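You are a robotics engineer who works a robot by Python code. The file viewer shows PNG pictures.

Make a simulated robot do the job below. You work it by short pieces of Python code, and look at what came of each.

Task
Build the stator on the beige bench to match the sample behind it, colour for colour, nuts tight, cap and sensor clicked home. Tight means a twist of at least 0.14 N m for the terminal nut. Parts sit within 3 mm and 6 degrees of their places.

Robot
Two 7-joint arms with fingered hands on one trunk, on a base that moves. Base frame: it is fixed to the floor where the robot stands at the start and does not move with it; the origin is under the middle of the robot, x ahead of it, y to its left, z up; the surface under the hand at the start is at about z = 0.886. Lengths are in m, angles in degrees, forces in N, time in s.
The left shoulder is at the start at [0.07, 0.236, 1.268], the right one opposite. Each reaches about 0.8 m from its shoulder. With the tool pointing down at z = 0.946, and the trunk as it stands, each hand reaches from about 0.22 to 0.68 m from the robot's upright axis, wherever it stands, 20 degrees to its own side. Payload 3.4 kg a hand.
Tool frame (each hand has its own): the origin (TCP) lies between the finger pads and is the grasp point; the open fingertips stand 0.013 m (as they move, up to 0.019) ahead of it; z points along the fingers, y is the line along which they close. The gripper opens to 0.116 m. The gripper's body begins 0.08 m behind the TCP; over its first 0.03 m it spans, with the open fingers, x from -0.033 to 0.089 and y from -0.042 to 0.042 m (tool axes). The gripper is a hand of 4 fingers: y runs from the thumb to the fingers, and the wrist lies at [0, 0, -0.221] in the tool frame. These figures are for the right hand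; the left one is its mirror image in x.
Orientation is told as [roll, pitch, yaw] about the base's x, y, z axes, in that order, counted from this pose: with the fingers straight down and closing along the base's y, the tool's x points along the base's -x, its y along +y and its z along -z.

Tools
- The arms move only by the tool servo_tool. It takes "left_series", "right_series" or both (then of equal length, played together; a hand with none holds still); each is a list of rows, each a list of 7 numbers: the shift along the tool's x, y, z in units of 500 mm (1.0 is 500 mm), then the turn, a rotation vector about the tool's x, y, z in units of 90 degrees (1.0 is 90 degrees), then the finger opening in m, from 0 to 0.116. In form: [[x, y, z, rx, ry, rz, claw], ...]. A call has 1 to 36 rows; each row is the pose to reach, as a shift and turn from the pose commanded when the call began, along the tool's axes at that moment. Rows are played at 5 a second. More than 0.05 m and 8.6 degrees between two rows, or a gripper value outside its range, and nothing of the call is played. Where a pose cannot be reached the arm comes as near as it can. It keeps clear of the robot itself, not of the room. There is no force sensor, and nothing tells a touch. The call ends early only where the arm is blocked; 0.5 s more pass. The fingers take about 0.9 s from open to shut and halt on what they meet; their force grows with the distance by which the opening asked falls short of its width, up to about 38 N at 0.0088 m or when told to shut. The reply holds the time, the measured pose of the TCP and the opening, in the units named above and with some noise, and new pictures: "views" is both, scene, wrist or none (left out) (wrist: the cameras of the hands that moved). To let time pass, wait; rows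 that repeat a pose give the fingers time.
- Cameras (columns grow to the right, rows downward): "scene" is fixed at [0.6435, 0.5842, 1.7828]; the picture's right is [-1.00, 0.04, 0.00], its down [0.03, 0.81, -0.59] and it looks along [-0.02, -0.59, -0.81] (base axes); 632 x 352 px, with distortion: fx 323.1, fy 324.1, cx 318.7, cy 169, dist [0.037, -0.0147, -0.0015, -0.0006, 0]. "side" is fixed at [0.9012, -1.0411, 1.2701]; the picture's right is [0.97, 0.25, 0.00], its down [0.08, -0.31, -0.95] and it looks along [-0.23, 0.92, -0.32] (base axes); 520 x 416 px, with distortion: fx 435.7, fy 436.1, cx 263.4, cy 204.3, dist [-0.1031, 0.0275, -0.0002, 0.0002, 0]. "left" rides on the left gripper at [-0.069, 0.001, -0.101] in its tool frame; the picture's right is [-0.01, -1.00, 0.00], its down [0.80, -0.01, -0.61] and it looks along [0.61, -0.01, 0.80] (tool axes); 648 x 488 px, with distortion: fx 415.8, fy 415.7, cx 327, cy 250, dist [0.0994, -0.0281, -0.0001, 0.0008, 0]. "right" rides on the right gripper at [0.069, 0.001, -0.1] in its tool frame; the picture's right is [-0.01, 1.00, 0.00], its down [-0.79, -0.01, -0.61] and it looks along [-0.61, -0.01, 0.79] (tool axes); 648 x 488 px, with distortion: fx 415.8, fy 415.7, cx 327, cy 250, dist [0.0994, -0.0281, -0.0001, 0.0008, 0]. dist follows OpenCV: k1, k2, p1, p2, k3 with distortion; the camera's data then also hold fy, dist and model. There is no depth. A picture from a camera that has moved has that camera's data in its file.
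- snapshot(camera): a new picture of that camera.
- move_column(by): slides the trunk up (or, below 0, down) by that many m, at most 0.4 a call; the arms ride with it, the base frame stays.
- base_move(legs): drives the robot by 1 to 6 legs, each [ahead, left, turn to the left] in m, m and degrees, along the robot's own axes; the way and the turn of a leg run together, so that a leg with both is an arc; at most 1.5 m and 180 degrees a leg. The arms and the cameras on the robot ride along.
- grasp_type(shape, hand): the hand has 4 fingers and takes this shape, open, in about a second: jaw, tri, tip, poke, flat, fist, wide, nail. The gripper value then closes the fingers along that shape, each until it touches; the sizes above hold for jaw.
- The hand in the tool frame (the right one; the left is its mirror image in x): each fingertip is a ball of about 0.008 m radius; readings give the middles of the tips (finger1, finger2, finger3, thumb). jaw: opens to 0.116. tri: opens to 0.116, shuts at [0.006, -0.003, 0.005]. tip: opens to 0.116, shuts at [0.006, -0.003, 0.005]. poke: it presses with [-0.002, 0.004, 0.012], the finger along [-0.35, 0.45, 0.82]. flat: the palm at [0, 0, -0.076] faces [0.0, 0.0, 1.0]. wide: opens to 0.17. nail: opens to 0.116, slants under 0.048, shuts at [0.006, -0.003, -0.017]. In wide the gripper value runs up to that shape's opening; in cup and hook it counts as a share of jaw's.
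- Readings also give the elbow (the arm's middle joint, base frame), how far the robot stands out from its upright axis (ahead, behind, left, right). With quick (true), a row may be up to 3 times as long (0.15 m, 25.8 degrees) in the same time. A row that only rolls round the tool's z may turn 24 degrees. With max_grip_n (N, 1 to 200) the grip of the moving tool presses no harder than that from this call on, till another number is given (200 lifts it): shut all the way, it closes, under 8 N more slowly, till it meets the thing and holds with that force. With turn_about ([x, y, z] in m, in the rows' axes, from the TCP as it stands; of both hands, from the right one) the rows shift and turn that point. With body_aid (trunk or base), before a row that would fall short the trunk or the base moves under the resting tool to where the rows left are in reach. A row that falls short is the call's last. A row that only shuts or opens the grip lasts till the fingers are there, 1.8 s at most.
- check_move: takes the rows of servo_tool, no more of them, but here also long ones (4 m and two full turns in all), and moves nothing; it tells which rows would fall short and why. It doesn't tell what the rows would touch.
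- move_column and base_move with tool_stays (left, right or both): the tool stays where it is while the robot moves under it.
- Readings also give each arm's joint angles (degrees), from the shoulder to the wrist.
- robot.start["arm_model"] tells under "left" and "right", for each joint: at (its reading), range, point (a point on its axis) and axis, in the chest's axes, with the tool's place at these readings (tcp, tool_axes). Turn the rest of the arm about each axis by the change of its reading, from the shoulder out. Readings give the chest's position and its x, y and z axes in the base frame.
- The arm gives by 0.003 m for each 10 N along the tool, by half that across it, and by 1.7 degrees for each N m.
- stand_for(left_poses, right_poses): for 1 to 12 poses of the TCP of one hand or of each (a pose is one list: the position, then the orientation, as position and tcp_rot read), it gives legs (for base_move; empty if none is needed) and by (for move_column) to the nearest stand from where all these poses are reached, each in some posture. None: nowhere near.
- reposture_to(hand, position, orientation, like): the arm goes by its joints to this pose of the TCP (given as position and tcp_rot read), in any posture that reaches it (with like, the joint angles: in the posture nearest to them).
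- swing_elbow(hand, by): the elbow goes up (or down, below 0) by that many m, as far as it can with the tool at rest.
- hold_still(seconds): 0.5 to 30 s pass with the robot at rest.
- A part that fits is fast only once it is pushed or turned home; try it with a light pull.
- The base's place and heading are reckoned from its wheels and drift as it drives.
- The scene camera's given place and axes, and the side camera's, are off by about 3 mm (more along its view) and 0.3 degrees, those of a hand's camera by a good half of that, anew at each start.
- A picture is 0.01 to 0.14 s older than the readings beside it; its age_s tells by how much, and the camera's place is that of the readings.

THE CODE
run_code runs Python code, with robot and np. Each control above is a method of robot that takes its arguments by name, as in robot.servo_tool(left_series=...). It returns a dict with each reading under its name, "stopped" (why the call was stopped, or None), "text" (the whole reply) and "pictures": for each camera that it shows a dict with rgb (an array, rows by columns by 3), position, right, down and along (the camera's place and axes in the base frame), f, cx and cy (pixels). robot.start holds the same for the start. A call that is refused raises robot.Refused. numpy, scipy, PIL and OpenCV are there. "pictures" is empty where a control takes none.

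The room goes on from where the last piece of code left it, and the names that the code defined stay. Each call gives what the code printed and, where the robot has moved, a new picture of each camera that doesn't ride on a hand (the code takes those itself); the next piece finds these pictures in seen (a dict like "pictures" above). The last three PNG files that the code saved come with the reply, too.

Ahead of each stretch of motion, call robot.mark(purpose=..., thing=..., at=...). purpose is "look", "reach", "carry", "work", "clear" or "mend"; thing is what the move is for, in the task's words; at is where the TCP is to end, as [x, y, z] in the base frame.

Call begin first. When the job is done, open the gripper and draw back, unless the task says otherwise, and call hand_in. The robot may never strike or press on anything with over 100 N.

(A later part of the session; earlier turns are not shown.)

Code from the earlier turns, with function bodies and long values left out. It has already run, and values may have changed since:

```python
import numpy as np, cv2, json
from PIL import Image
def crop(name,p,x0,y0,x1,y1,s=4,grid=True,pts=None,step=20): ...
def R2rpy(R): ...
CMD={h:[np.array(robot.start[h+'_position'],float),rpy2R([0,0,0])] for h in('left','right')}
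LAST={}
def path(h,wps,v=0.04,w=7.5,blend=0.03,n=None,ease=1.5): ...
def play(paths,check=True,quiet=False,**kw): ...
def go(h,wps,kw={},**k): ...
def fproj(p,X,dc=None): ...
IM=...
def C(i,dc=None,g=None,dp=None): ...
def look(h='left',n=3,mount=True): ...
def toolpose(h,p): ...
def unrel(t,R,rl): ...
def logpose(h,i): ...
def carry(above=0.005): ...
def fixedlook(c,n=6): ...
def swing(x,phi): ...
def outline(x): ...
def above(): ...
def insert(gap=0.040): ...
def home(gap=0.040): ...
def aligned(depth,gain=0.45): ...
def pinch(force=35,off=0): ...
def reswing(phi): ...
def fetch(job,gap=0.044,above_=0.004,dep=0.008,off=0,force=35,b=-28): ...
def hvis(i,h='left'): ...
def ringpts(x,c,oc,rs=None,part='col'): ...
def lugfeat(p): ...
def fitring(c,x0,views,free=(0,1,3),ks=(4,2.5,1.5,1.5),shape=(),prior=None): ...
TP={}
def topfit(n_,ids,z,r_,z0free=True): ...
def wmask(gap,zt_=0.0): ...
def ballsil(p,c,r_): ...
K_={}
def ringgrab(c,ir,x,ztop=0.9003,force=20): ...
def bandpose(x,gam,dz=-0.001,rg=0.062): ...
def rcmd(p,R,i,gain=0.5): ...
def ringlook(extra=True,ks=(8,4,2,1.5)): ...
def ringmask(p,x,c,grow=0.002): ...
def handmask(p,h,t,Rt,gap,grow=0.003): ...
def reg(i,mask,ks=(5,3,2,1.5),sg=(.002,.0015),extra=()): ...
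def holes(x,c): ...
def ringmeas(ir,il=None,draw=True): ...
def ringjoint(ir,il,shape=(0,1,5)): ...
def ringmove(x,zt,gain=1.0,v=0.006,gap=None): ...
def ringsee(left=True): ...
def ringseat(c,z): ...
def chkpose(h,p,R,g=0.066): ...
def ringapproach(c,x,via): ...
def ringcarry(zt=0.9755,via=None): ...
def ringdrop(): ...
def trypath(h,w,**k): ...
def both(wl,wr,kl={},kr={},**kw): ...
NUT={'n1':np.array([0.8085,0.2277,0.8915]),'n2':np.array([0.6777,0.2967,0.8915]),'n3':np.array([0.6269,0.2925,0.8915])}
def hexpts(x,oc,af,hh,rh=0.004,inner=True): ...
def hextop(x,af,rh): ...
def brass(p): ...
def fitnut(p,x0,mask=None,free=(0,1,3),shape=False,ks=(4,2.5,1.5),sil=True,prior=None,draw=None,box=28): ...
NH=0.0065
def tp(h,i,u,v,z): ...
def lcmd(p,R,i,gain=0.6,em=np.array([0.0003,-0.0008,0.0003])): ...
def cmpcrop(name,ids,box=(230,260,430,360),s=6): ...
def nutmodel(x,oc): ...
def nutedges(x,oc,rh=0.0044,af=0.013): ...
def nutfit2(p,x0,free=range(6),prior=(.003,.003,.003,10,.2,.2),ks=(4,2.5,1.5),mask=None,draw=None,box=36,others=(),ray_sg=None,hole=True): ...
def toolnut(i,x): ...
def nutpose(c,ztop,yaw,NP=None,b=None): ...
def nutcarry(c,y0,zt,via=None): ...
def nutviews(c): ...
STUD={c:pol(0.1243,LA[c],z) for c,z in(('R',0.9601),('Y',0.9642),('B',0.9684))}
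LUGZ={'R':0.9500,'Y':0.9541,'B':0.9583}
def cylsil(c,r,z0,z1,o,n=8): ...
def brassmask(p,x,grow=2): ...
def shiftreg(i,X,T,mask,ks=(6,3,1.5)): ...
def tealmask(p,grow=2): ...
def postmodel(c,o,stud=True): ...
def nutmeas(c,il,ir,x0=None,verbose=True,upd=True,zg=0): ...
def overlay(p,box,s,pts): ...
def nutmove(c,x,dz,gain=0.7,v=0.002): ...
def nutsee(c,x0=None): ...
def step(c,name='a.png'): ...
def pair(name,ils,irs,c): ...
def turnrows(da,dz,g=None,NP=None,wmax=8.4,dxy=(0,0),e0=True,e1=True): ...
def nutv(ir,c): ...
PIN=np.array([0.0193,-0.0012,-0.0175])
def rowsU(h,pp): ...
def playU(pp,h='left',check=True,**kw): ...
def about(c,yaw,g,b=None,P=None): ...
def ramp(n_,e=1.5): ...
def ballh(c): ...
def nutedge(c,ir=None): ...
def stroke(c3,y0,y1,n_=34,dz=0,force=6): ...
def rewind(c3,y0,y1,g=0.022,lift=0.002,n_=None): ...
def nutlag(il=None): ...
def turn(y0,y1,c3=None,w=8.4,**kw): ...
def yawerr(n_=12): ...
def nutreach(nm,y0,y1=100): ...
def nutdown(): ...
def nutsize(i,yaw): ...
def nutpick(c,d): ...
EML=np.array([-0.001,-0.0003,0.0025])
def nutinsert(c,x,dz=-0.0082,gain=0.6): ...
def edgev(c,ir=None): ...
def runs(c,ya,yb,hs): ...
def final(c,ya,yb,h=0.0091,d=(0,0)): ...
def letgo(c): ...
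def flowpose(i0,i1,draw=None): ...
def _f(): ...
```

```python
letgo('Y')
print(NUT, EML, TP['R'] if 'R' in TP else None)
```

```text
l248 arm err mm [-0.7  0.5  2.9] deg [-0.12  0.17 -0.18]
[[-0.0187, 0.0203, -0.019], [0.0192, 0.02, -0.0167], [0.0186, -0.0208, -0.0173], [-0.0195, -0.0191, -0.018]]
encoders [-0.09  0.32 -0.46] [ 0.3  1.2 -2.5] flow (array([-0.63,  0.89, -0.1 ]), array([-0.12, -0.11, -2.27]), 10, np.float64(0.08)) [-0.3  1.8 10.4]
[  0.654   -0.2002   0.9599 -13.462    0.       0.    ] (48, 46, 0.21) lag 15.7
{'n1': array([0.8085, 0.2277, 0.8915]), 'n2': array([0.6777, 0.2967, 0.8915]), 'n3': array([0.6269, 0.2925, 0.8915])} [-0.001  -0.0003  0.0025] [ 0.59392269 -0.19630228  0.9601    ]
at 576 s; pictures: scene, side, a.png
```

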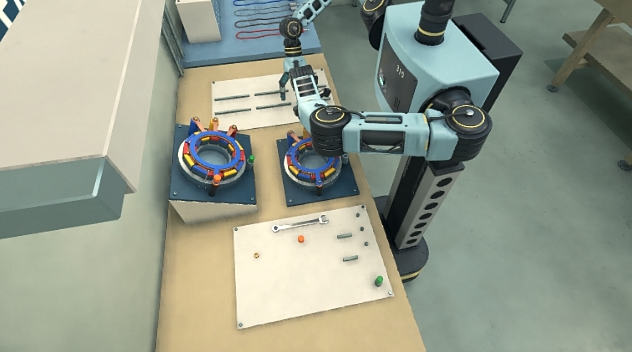

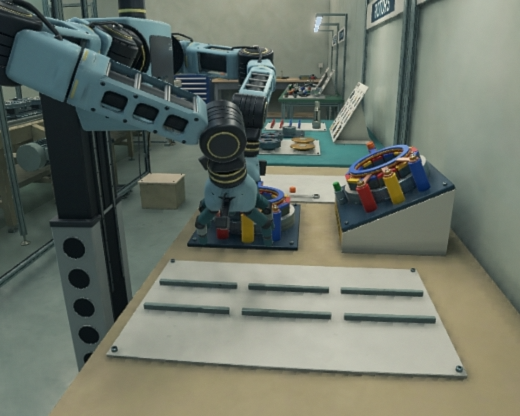

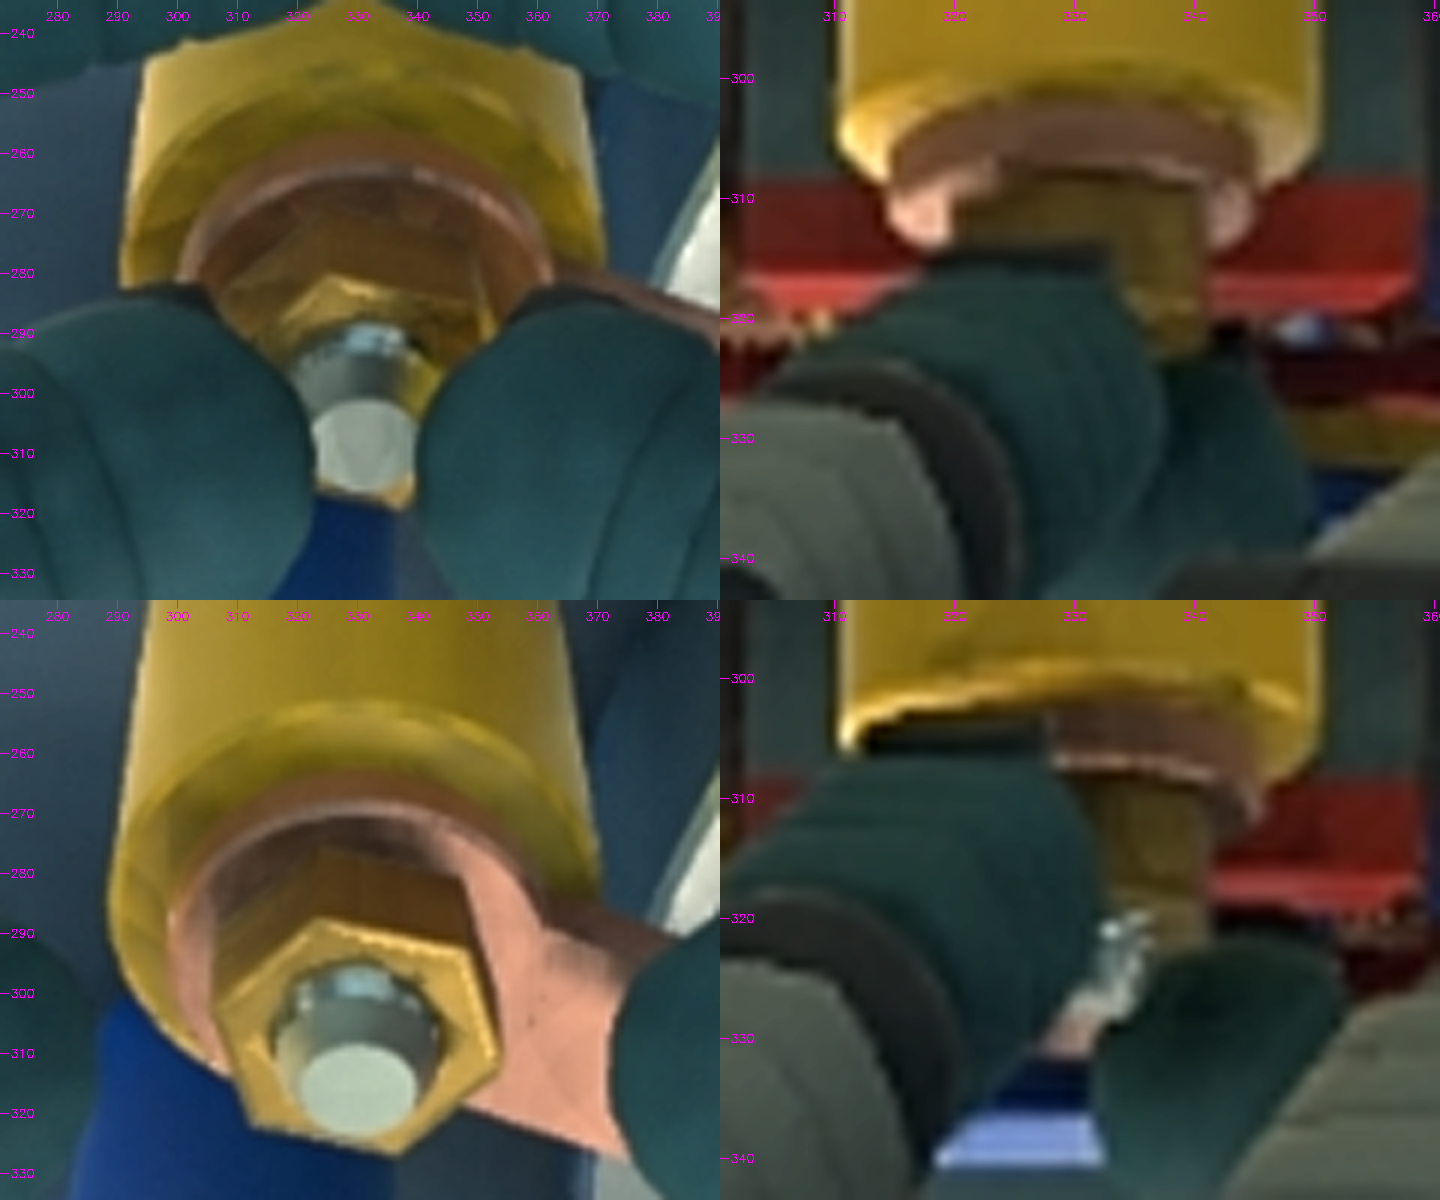

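```python
def _f():
    n=NUT['n1'];y0=-149;y1=110
    robot.mark(purpose='reach',thing='terminal nut',at=[float(v) for v in about([n[0],n[1],0.8957],y1,0,-5)[0]])
    c0=CMD['left'][0]+CMD['left'][1]@PIN;W=[]
    for cc,f,v in(([c0[0],c0[1],1.005],0.0,0.02),([0.665,-0.05,1.02],0.33,0.04),([0.69,0.12,1.015],0.70,0.04),([n[0]-0.01,n[1]-0.005,0.96],0.97,0.035),([n[0],n[1],0.93],1,0.02)):
        p,Rk,_=about(cc,y0+(y1-y0)*f,0,-7 if f<0.5 else -5);W.append((p,Rk,0.023,v))
    pp=path('left',W,w=12,blend=0.04,ease=2)
    r=playU(pp,quick=True);print(len(pp),r['left_joint angles'])
    il=look('left',4);logpose('left',il);K_['il']=il;p=C(il);best=None
    for d0 in(0,20,40):
        x,q,_=fitnut(p,[n[0],n[1],0.893,y1+d0,0,0],ks=(8,5,3,1.5))
        if best is None or q[1]>best[1][1]: best=(x,q)
    x,q,sh=fitnut(p,best[0],shape=True,draw='a.png');x[3]=(x[3]-y1+30)%60-30+y1;print(x.round(4),q,sh.round(4));K_['nut']=x
    Image.fromarray(p['rgb']).save('b.png')
_f()
```

```text
27 [87.6, 32.4, -113.6, 69.3, -86.7, 69.4, 44.8]
l250 arm err mm [-1.4  0.3  0.5] deg [ 0.08 -0.05 -0.06]
[ 0.8081  0.2301  0.893  85.5984  0.      0.    ] (58, 57, 0.12) [0.0126 0.0064 0.0043]
at 581 s; pictures: scene, side, a.png, b.png
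```

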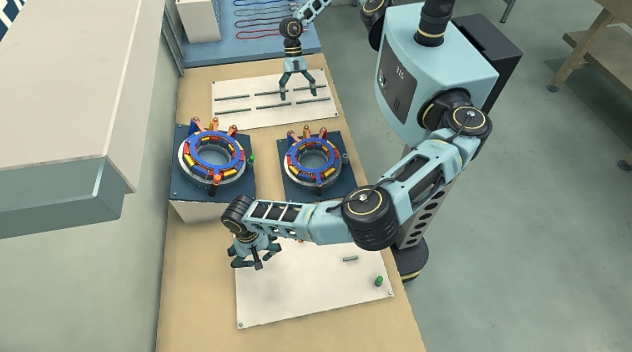

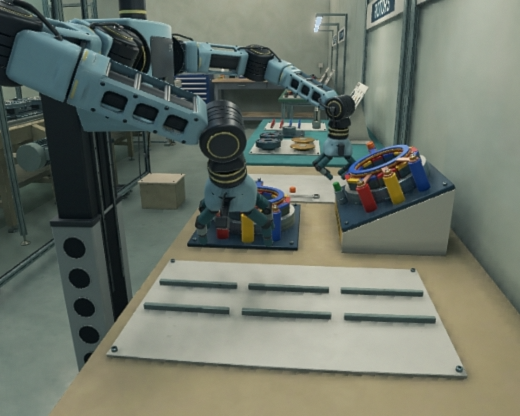

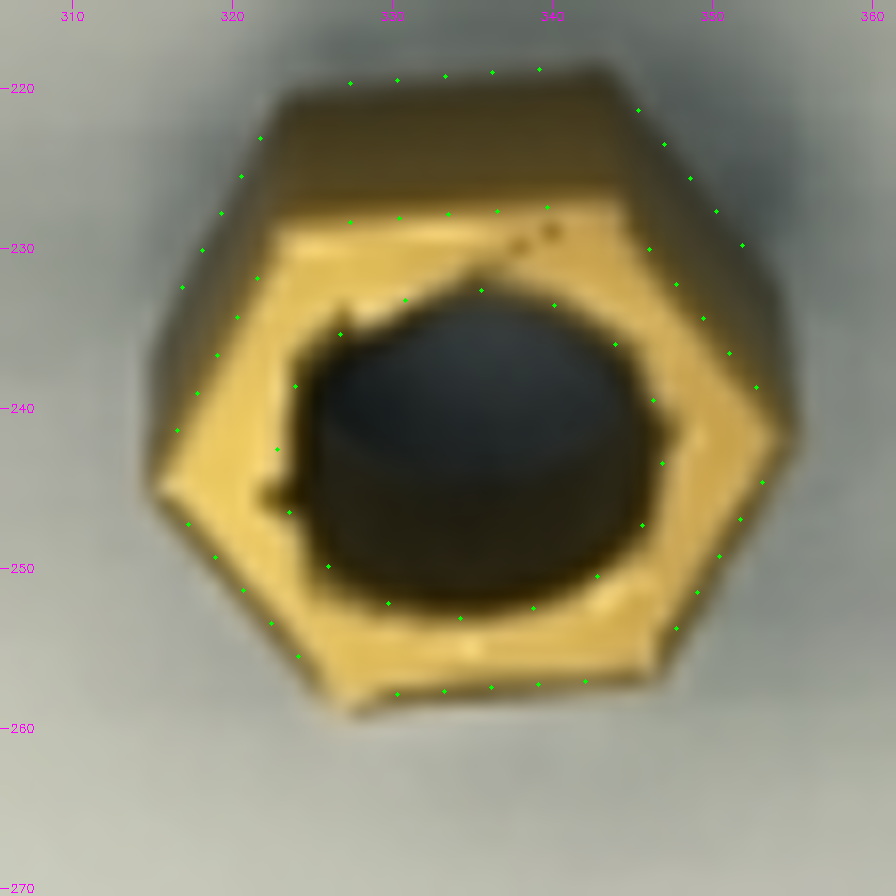

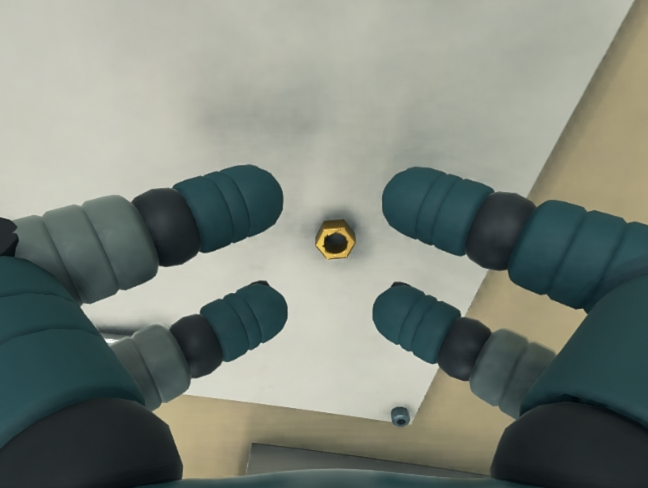

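```python
K_['nut'][3]+=60
print(nutdown());print(nutsize(K_['il'],K_['nut'][3]))
```

```text
[[-0.0187, 0.0203, -0.019], [0.0192, 0.02, -0.0167], [0.0186, -0.0208, -0.0173], [-0.0195, -0.0191, -0.018]]
l251 arm err mm [-0.4 -1.   1.5] deg [-0.07  0.07 -0.25]
[ 15.844  -10.2982   0.893  142.1771   0.       0.    ] (10, 10, 0.01) in tool [18.3035  0.1225 -1.6179] pinch at [0.8087 0.2294 0.8959]
[18.30354623  0.12251394 -1.6179287 ]
Traceback (most recent call last):
  File "code135", line 4, in nutsize
    c=t+Rt@tp('left',i,u.mean(),v.mean(),-0.0147);x,q,sh=fitnut(p,[*c,yaw,0,0],shape=True,ks=(6,3,1.5,1.5));a=(x[:3]-t)@Rt;o=(p['position']-t)@Rt
                                                         ~~~~~~^^^^^^^^^^^^^^^^^^^^^^^^^^^^^^^^^^^^^^^^^^^^
  File "code105", line 18, in fitnut
    y0=np.concatenate([x[free],sh if shape else []]);s=least_squares(res,y0,x_scale=np.concatenate([np.array([.001,.001,.001,2,.05,.05])[free],[.001]*3 if shape else []]));r=raw(s.x);x,sh=mk(s.x)
                                                       ~~~~~~~~~~~~~^^^^^^^^^^^^^^^^^^^^^^^^^^^^^^^^^^^^^^^^^^^^^^^^^^^^^^^^^^^^^^^^^^^^^^^^^^^^^^^^^^^^^^^^^^^^^^^^^^^^^^^
  File "code105", line 17, in res
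    r=rob(raw(y)/0.4);return r if prior is None else np.concatenate([r,(y[:len(free)]-np.array(x0)[free])/np.array(prior)[free]])
          ~~~^^^
  File "code105", line 15, in raw
    P=pts(*mk(y));return np.concatenate([((fproj(p,P[j][0][i])-q[i])*nn[i]).sum(1) for j,(i,q,nn) in enumerate(E) if len(i)])
                         ~~~~~~~~~~~~~~^^^^^^^^^^^^^^^^^^^^^^^^^^^^^^^^^^^^^^^^^^^^^^^^^^^^^^^^^^^^^^^^^^^^^^^^^^^^^^^^^^^^^^
ValueError: need at least one array to concatenate
at 584 s; pictures: scene, side, a.png
```

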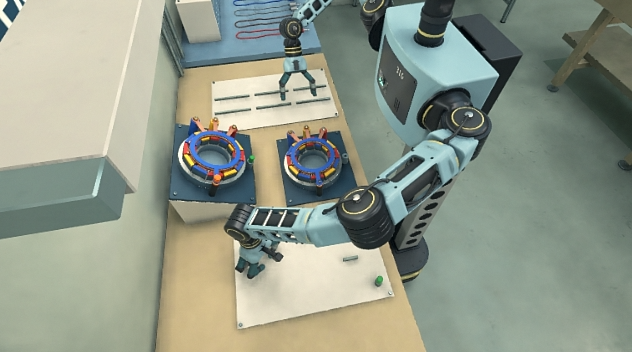

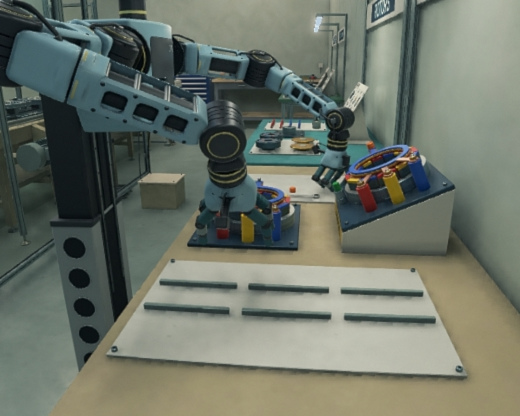

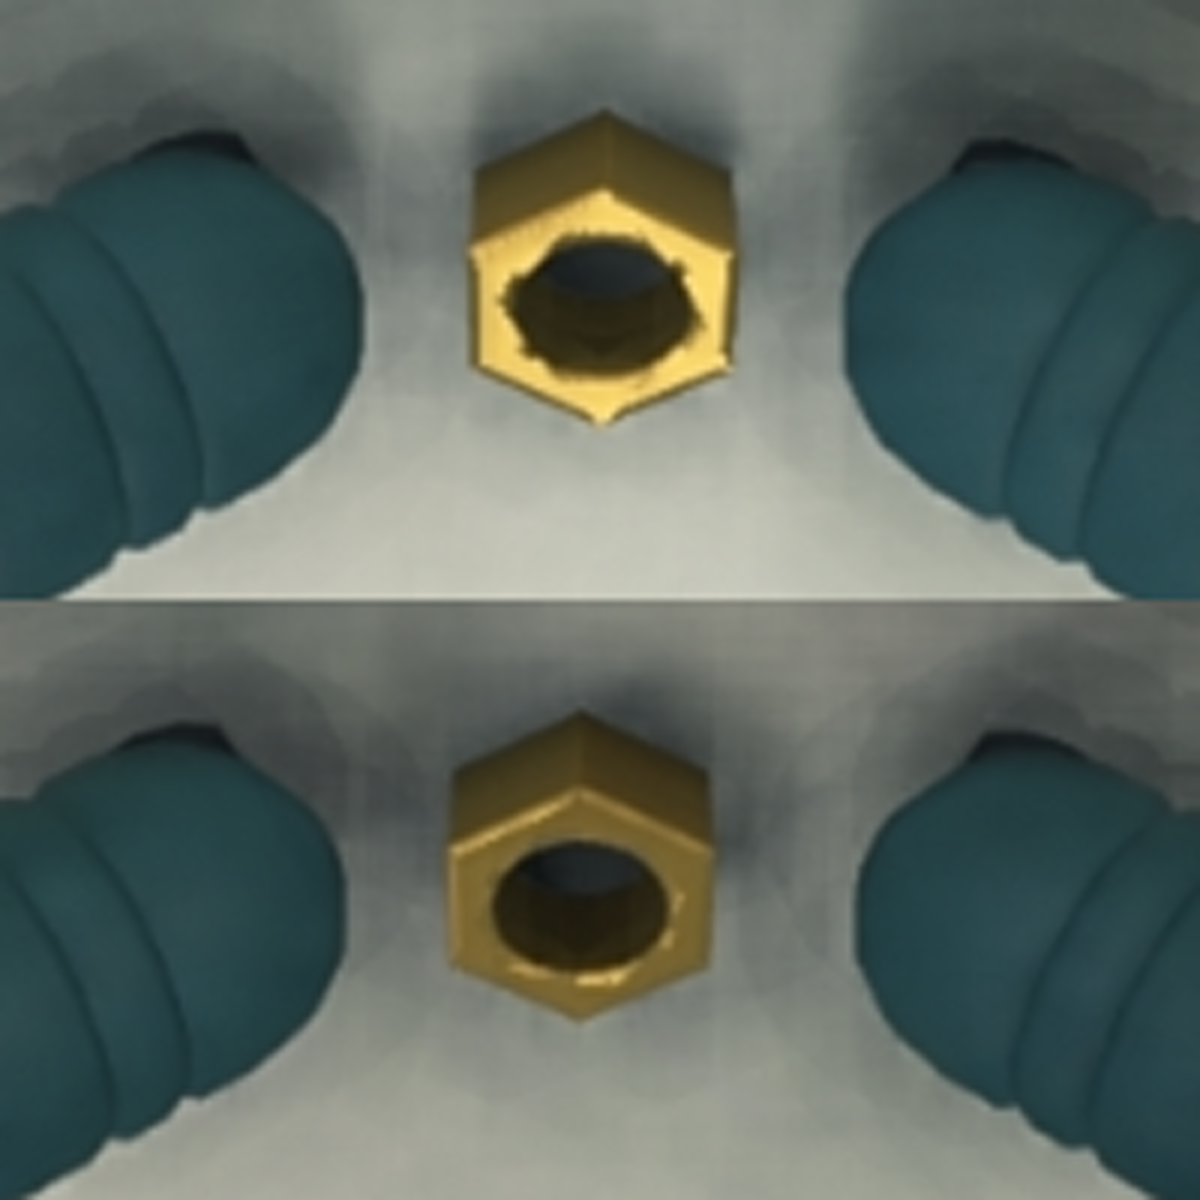

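```python
def _f():
    for i,yw in(('l154',None),('l251',145.4)):
        t,Rt=toolpose('left',IM[i][1]);yw=R2rpy(Rt)[2]
        x,q=nutfit2(C(i),[*(t+Rt@[0.020,-0.0003,-0.0147]),yw,0,0],free=(0,1,2,3),prior=(.004,.004,.004,8,.1,.1),ks=(6,3,1.5,1.5));print(i,x.round(4),q,((x[:3]-t)@Rt).round(4),yw)
    K_['nut']=x
_f()
```

```text
l154 [  0.6793   0.2947   0.8895 106.3886   0.       0.    ] (72, 39, 0.43) [ 0.0231 -0.0009 -0.0115] 106.38746317216172
l251 [  0.8092   0.2274   0.8918 145.9354   0.       0.    ] (74, 74, 0.21) [ 0.0211  0.0002 -0.0136] 145.37309831524064
at 584 s; pictures: none, as the robot has not moved
```

```python
print(nutpick('R',[0.0,0.0010,-0.0003]))
```

```text
[[-0.0194, 0.0071, -0.0194], [0.019, 0.01, -0.0193], [0.0203, -0.0101, -0.0185], [-0.0186, -0.0057, -0.0186]]
[[-0.0194, 0.0071, -0.0194], [0.0191, 0.01, -0.0178], [0.0198, -0.0103, -0.0175], [-0.0186, -0.0057, -0.0186]]
l253 arm err mm [ 0.3 -1.2  0.4] deg [-0.   -0.05 -0.15]
(33, 32, 0.07) (array([ 0.0223, -0.0008, -0.0108]), 'down axis deg', array([ 6.3, -0.5]), 'corner', np.float64(-0.6))
(array([ 0.02227428, -0.00081059, -0.01077566]), array([[-0.99391506,  0.01047666, -0.10964985],
       [ 0.0096208 ,  0.99991901,  0.00833156],
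       [ 0.10972826,  0.00722595, -0.99393536]]))
at 587 s; pictures: scene, side, a.png
```

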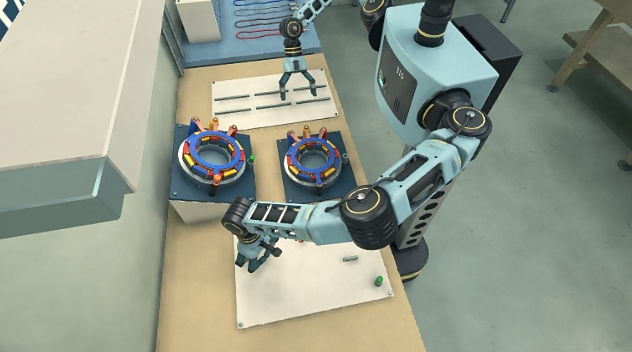

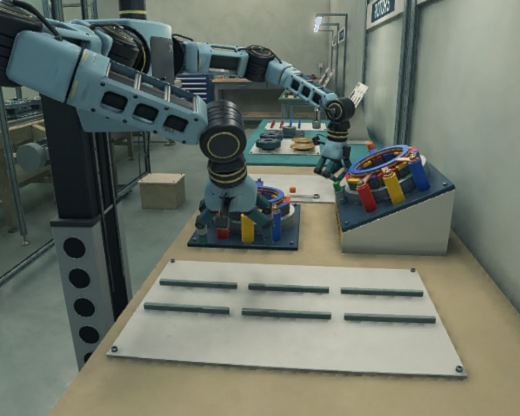

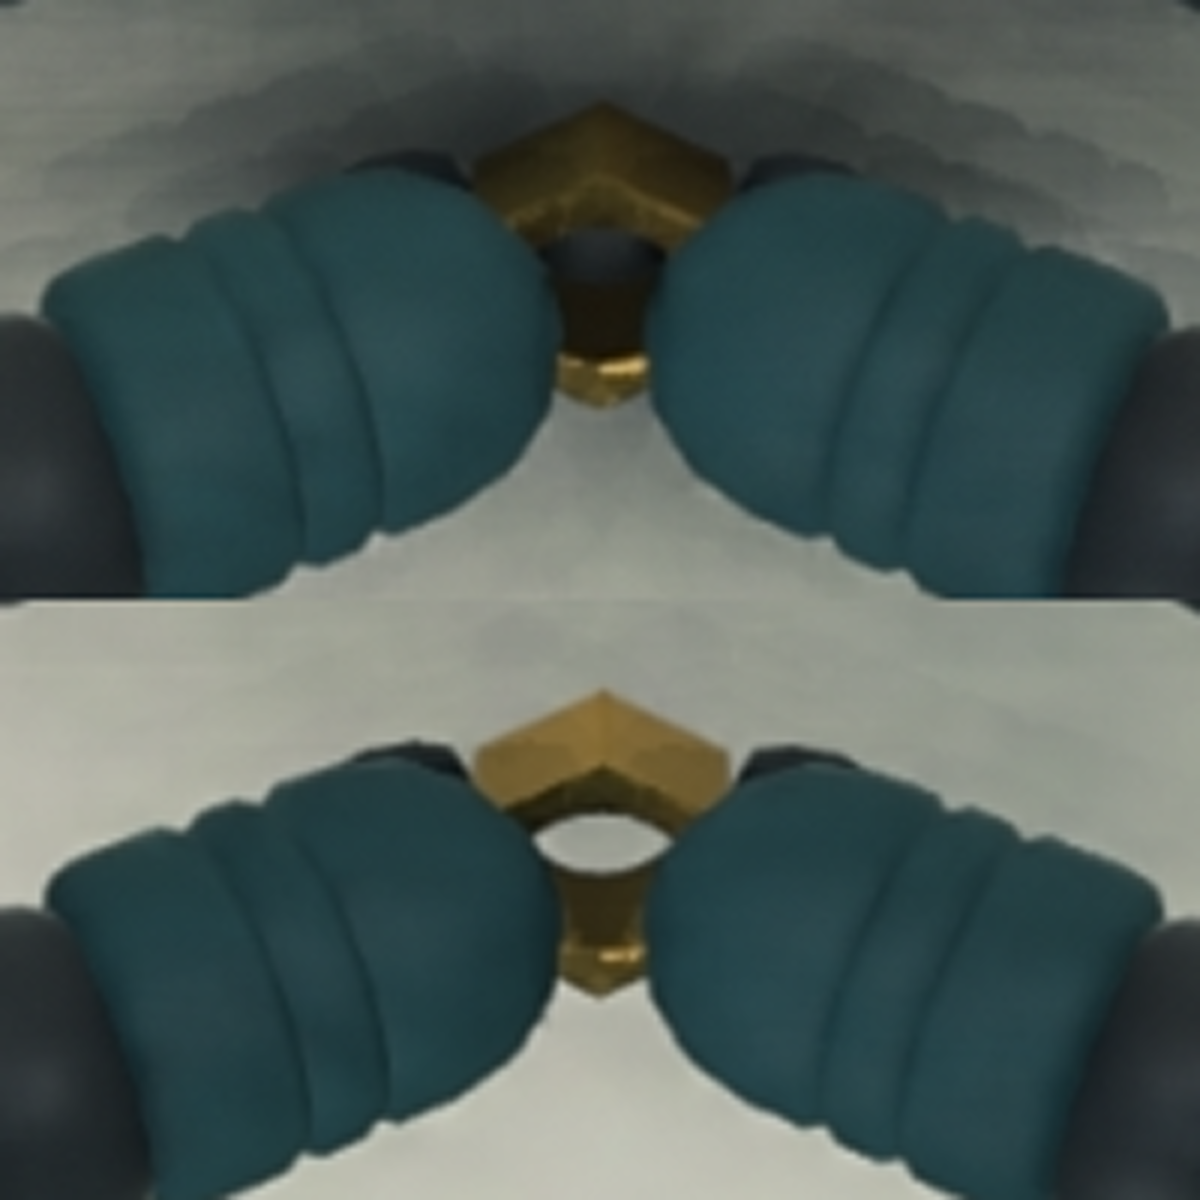

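```python
K_['NP']=np.array([0.0213,-0.001,-0.0112])
def _f():
    c='R';y0=166;zt=STUD['R'][2]+NH+0.003
    robot.mark(purpose='carry',thing='terminal nut',at=[float(v) for v in nutpose(TP[c],TP[c][2]+0.004,y0)[0]])
    p0,Rs=CMD['left'];ys=R2rpy(Rs)[2];p,Rl=nutpose(TP[c],zt,y0);p=p-EML
    a,Ra=nutpose([0.72,0.14],1.0,ys+5);b,_=nutpose(TP[c],1.0,y0)
    go('left',[([a[0],a[1],0.99],Ra,None,0.03),([b[0],b[1],0.995],Rl,None,0.035),(p,Rl,None,0.01)],blend=0.03,ease=2,kw=dict(quiet=True))
    print(LAST['left_joint angles'],LAST['left_fingertips'])
_f()
xn=nutsee('R')
```

```text
[93.3, -16.5, -108.5, 92.3, -80.3, 71.4, 169.0] [[-0.0194, 0.0071, -0.0194], [0.0191, 0.01, -0.0178], [0.0198, -0.0103, -0.0175], [-0.0186, -0.0057, -0.0186]]
l254 arm err mm [ 0.2 -1.5  3. ] deg [-0.13  0.02 -0.17]
reg (array([-0.4, -1.9]), (36, 21, 0.5)) (array([-1.4, -0.5]), (93, 78, 0.26)) (25, 23, 0.13) (32, 24, 0.39) res [-0.2  0.9 -0.4 -0.3] 
nut [  0.5955  -0.1981   0.9681 164.8602  -0.0006   0.0482] off mm [ 1.5 -1.8] bottom over tip 1.5 over lug 11.6 
in tool (array([ 0.0223, -0.0009, -0.0109]), 'down axis deg', array([4.3, 0.6]), 'corner', np.float64(1.0))
at 591 s; pictures: scene, side, a.png
```

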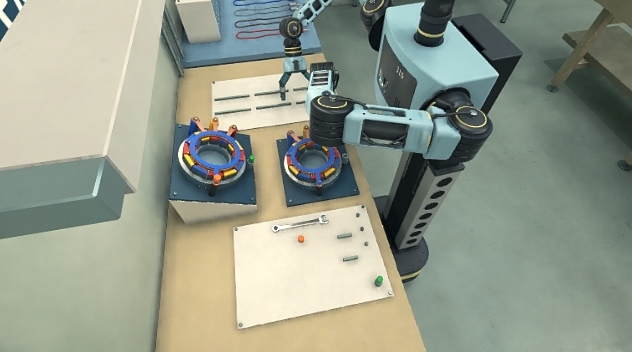

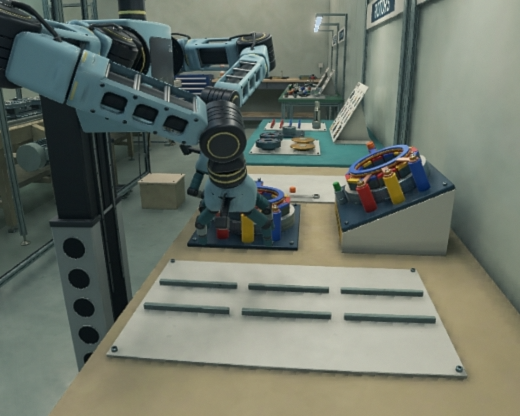

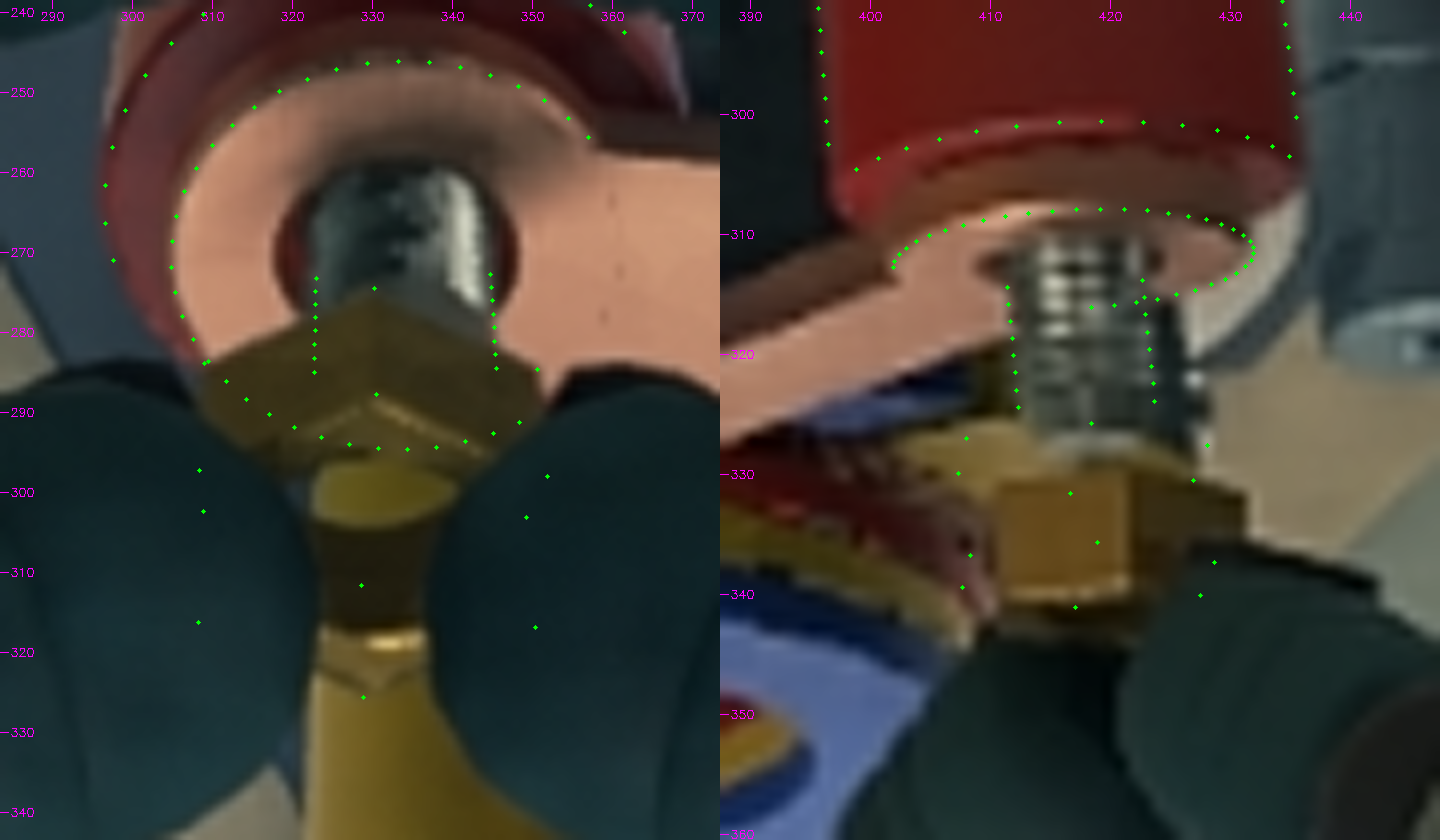

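```python
def _f():
    il,ir=K_['il'],K_['i'];pl,pr=C(il),C(ir);t,Rt=toolpose('left',IM[il][1]);xl=unrel(t,Rt,K_['RLn'])
    o=pl['position'];d=xl[:3]-o;d/=np.linalg.norm(d)
    for s in(0,-0.001,-0.002,-0.003,-0.004,-0.005):
        X=xl[:3]+d*s;print(s,((X-t)@Rt).round(4),fproj(pr,X).round(1),fproj(pr,X-[0,0,NH]).round(1),((X-STUD['R'])*1000).round(1))
    x0=xl.copy();x0[:3]+=d*-0.003
    xr,qr=nutfit2(pr,x0,free=(0,1,2),prior=(.003,.003,.003,1,1,1),mask=tealmask(pr,1),ks=(3,2,1.5),draw='a.png',box=26);print(xr.round(4),qr,fproj(pr,xr[:3]))
_f()
```

```text
0 [ 0.0223 -0.0009 -0.0109] [[419.8 339.3]] [[418.9 329.5]] [ 0.4 -1.6  8.6]
-0.001 [ 0.0216 -0.0009 -0.0116] [[420.8 340.6]] [[419.8 330.7]] [-0.2 -1.5  9.4]
-0.002 [ 0.0209 -0.0009 -0.0123] [[421.7 341.9]] [[420.7 332. ]] [-0.8 -1.3 10.1]
-0.003 [ 0.0201 -0.0008 -0.013 ] [[422.7 343.2]] [[421.7 333.3]] [-1.4 -1.2 10.9]
-0.004 [ 0.0194 -0.0008 -0.0137] [[423.6 344.5]] [[422.6 334.6]] [-2.  -1.  11.7]
-0.005 [ 0.0187 -0.0008 -0.0144] [[424.6 345.8]] [[423.5 335.9]] [-2.6 -0.9 12.5]
[  0.5954  -0.201    0.9713 164.8602  -0.0006   0.0482] (34, 27, 0.46) [[420.24229024 342.39302219]]
at 591 s; pictures: a.png
```

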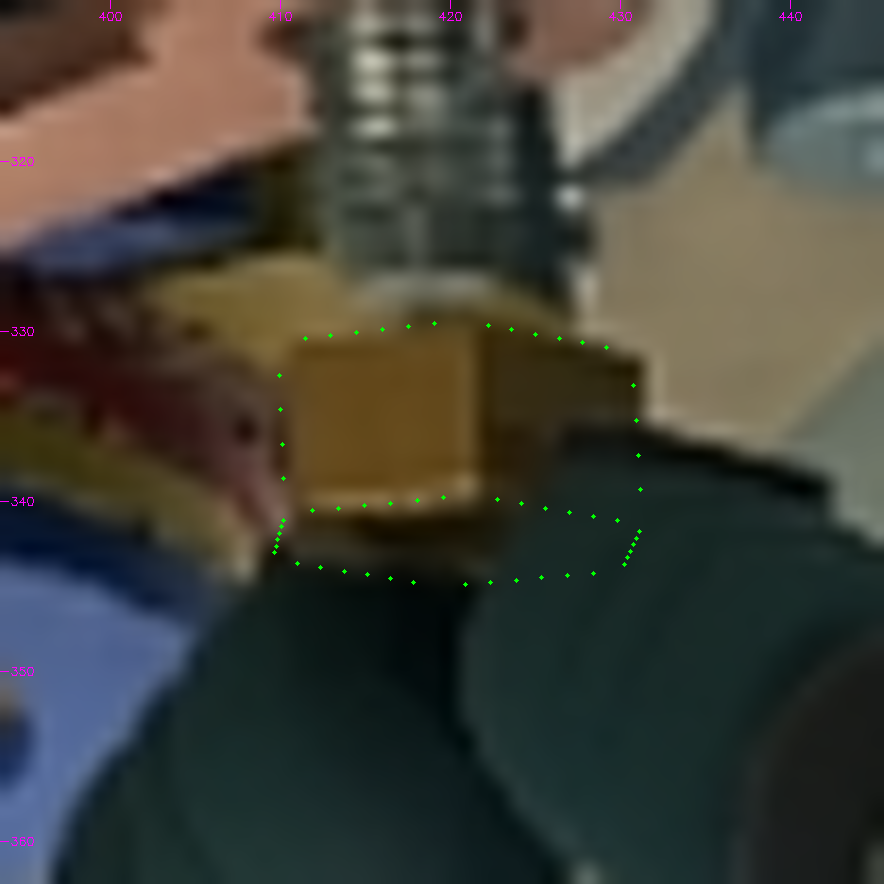

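```python
K_['NP']=np.array([0.0210,-0.0009,-0.0122])
xn=np.array([*(STUD['R']+[-0.0004,-0.0013,0.010]),165,0,0])
nutmove('R',xn,-0.0025,gain=0.8)
xn=nutsee('R')
```

```text
l256 arm err mm [-1.7 -0.2  2.4] deg [-0.09  0.06 -0.  ]
reg (array([-1.1, -0.4]), (30, 20, 0.28)) (array([-1.4, -0.5]), (88, 67, 0.25)) (28, 25, 0.16) (24, 18, 0.44) res [-0.1  0.6 -0.3 -0.2] 
nut [  0.5934  -0.1963   0.9675 165.376    0.0065   0.046 ] off mm [-0.5  0. ] bottom over tip 0.9 over lug 11.0 
in tool (array([ 0.0216, -0.0009, -0.0116]), 'down axis deg', array([4.4, 0.2]), 'corner', np.float64(0.6))
at 592 s; pictures: scene, side, a.png
```

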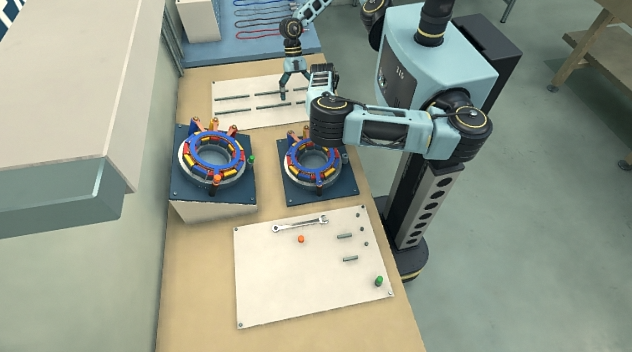

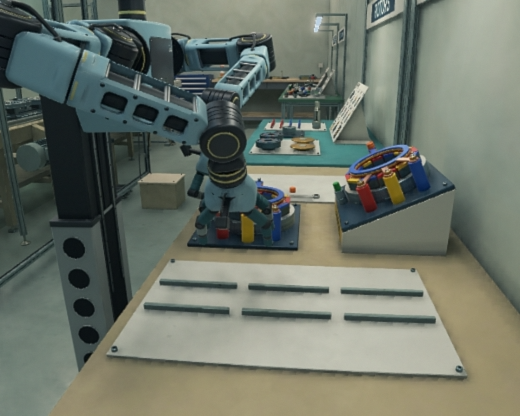

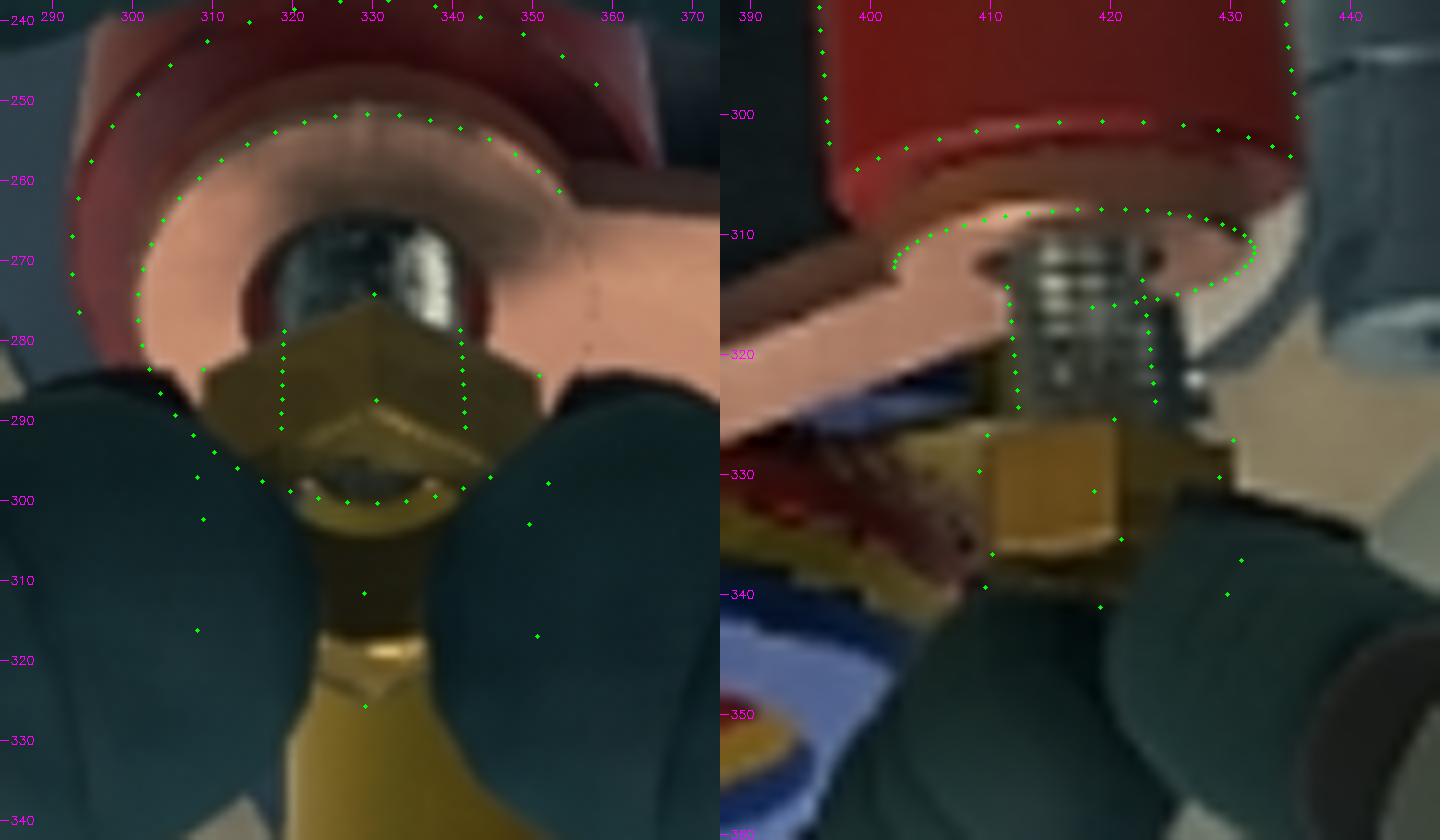

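```python
nutinsert('R',xn,dz=-0.0072,gain=1.0)
```

```text
l258 arm err mm [-1.6 -1.4  3.6] deg [-0.17 -0.02 -0.13]
[[-0.0194, 0.0071, -0.0194], [0.0191, 0.01, -0.0178], [0.0198, -0.0103, -0.0175], [-0.0186, -0.0057, -0.0186]]
[-0.9  0.4 17.5] [(303, 50), (304, 44), (305, 44), (306, 46), (307, 49), (308, 47), (309, 36), (310, 22), (311, 10), (312, 4), (313, 3), (314, 4), (315, 7), (316, 18), (317, 35), (318, 52), (319, 60), (320, 61)]
at 594 s; pictures: scene, side, a.png
```

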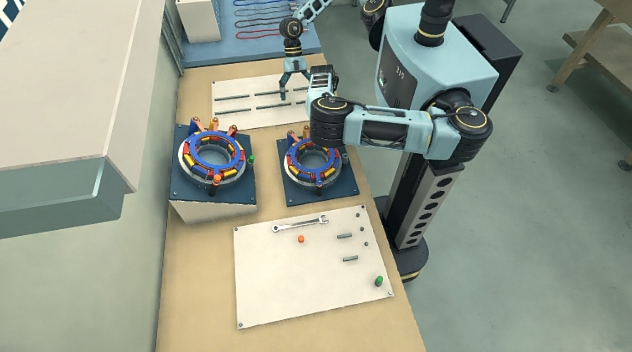

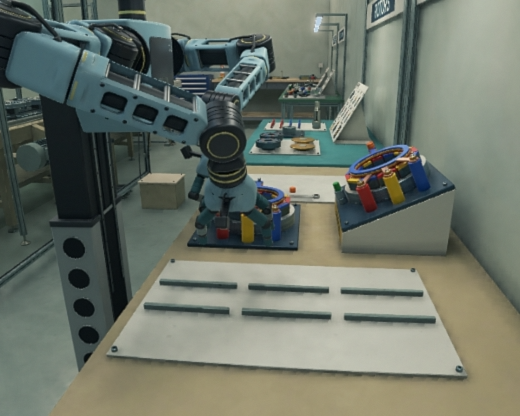

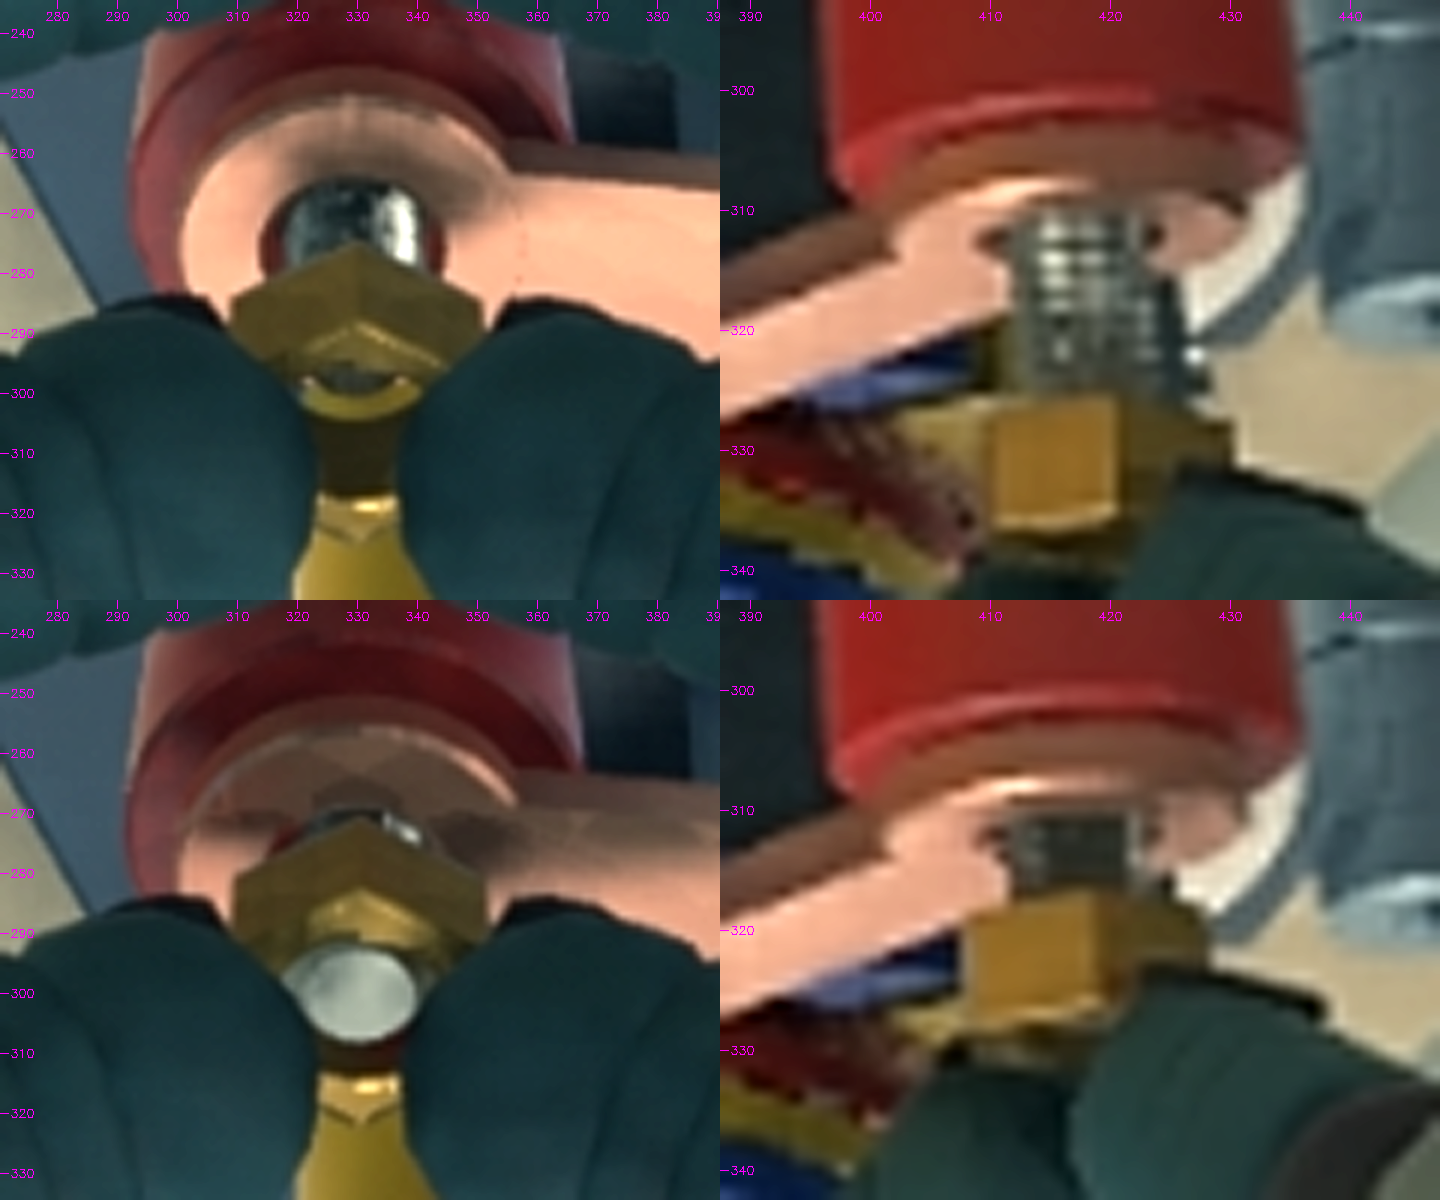

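```python
def _f():
    c3=CMD['left'][0]+CMD['left'][1]@PIN+[0.0005,-0.0001,-0.0003]
    robot.mark(purpose='work',thing='terminal nut',at=[float(v) for v in about([*STUD['R'][:2],LUGZ['R']+0.009],-168,0)[0]])
    stroke(c3,166,-168,33,dz=-0.0012,force=6);K_['ax']=c3;step('R');print(c3-[0,0,LUGZ['R']],ballh('R'),nutlag(),nutedge('R'))
_f()
```

```text
tips [[-0.0194, 0.0071, -0.0194], [0.0181, 0.0084, -0.0196], [0.0198, -0.0103, -0.0175], [-0.0191, -0.0057, -0.0186]]
[89.3, -15.3, -107.9, 92.0, -84.6, 70.3, -165.1] [0.1, -6.8, -168.2] 601.4
l261 arm err mm [-2.2  0.4  3. ] deg [ 0.02 -0.14 -0.16]
[[-0.0194, 0.0071, -0.0194], [0.0183, 0.0098, -0.0193], [0.0192, -0.0103, -0.0188], [-0.0191, -0.0057, -0.0186]]
[ 0.59509958 -0.19457645  0.01359678] [-1.   2.  15.4] (np.float64(-0.5), np.float64(11.3), (24, 19, 0.17)) [(303, 44), (304, 38), (305, 37), (306, 39), (307, 43), (308, 42), (309, 33), (310, 22), (311, 13), (312, 8), (313, 6), (314, 9), (315, 18), (316, 29), (317, 36), (318, 38), (319, 36), (320, 29)]
at 601 s; pictures: scene, side, a.png
```

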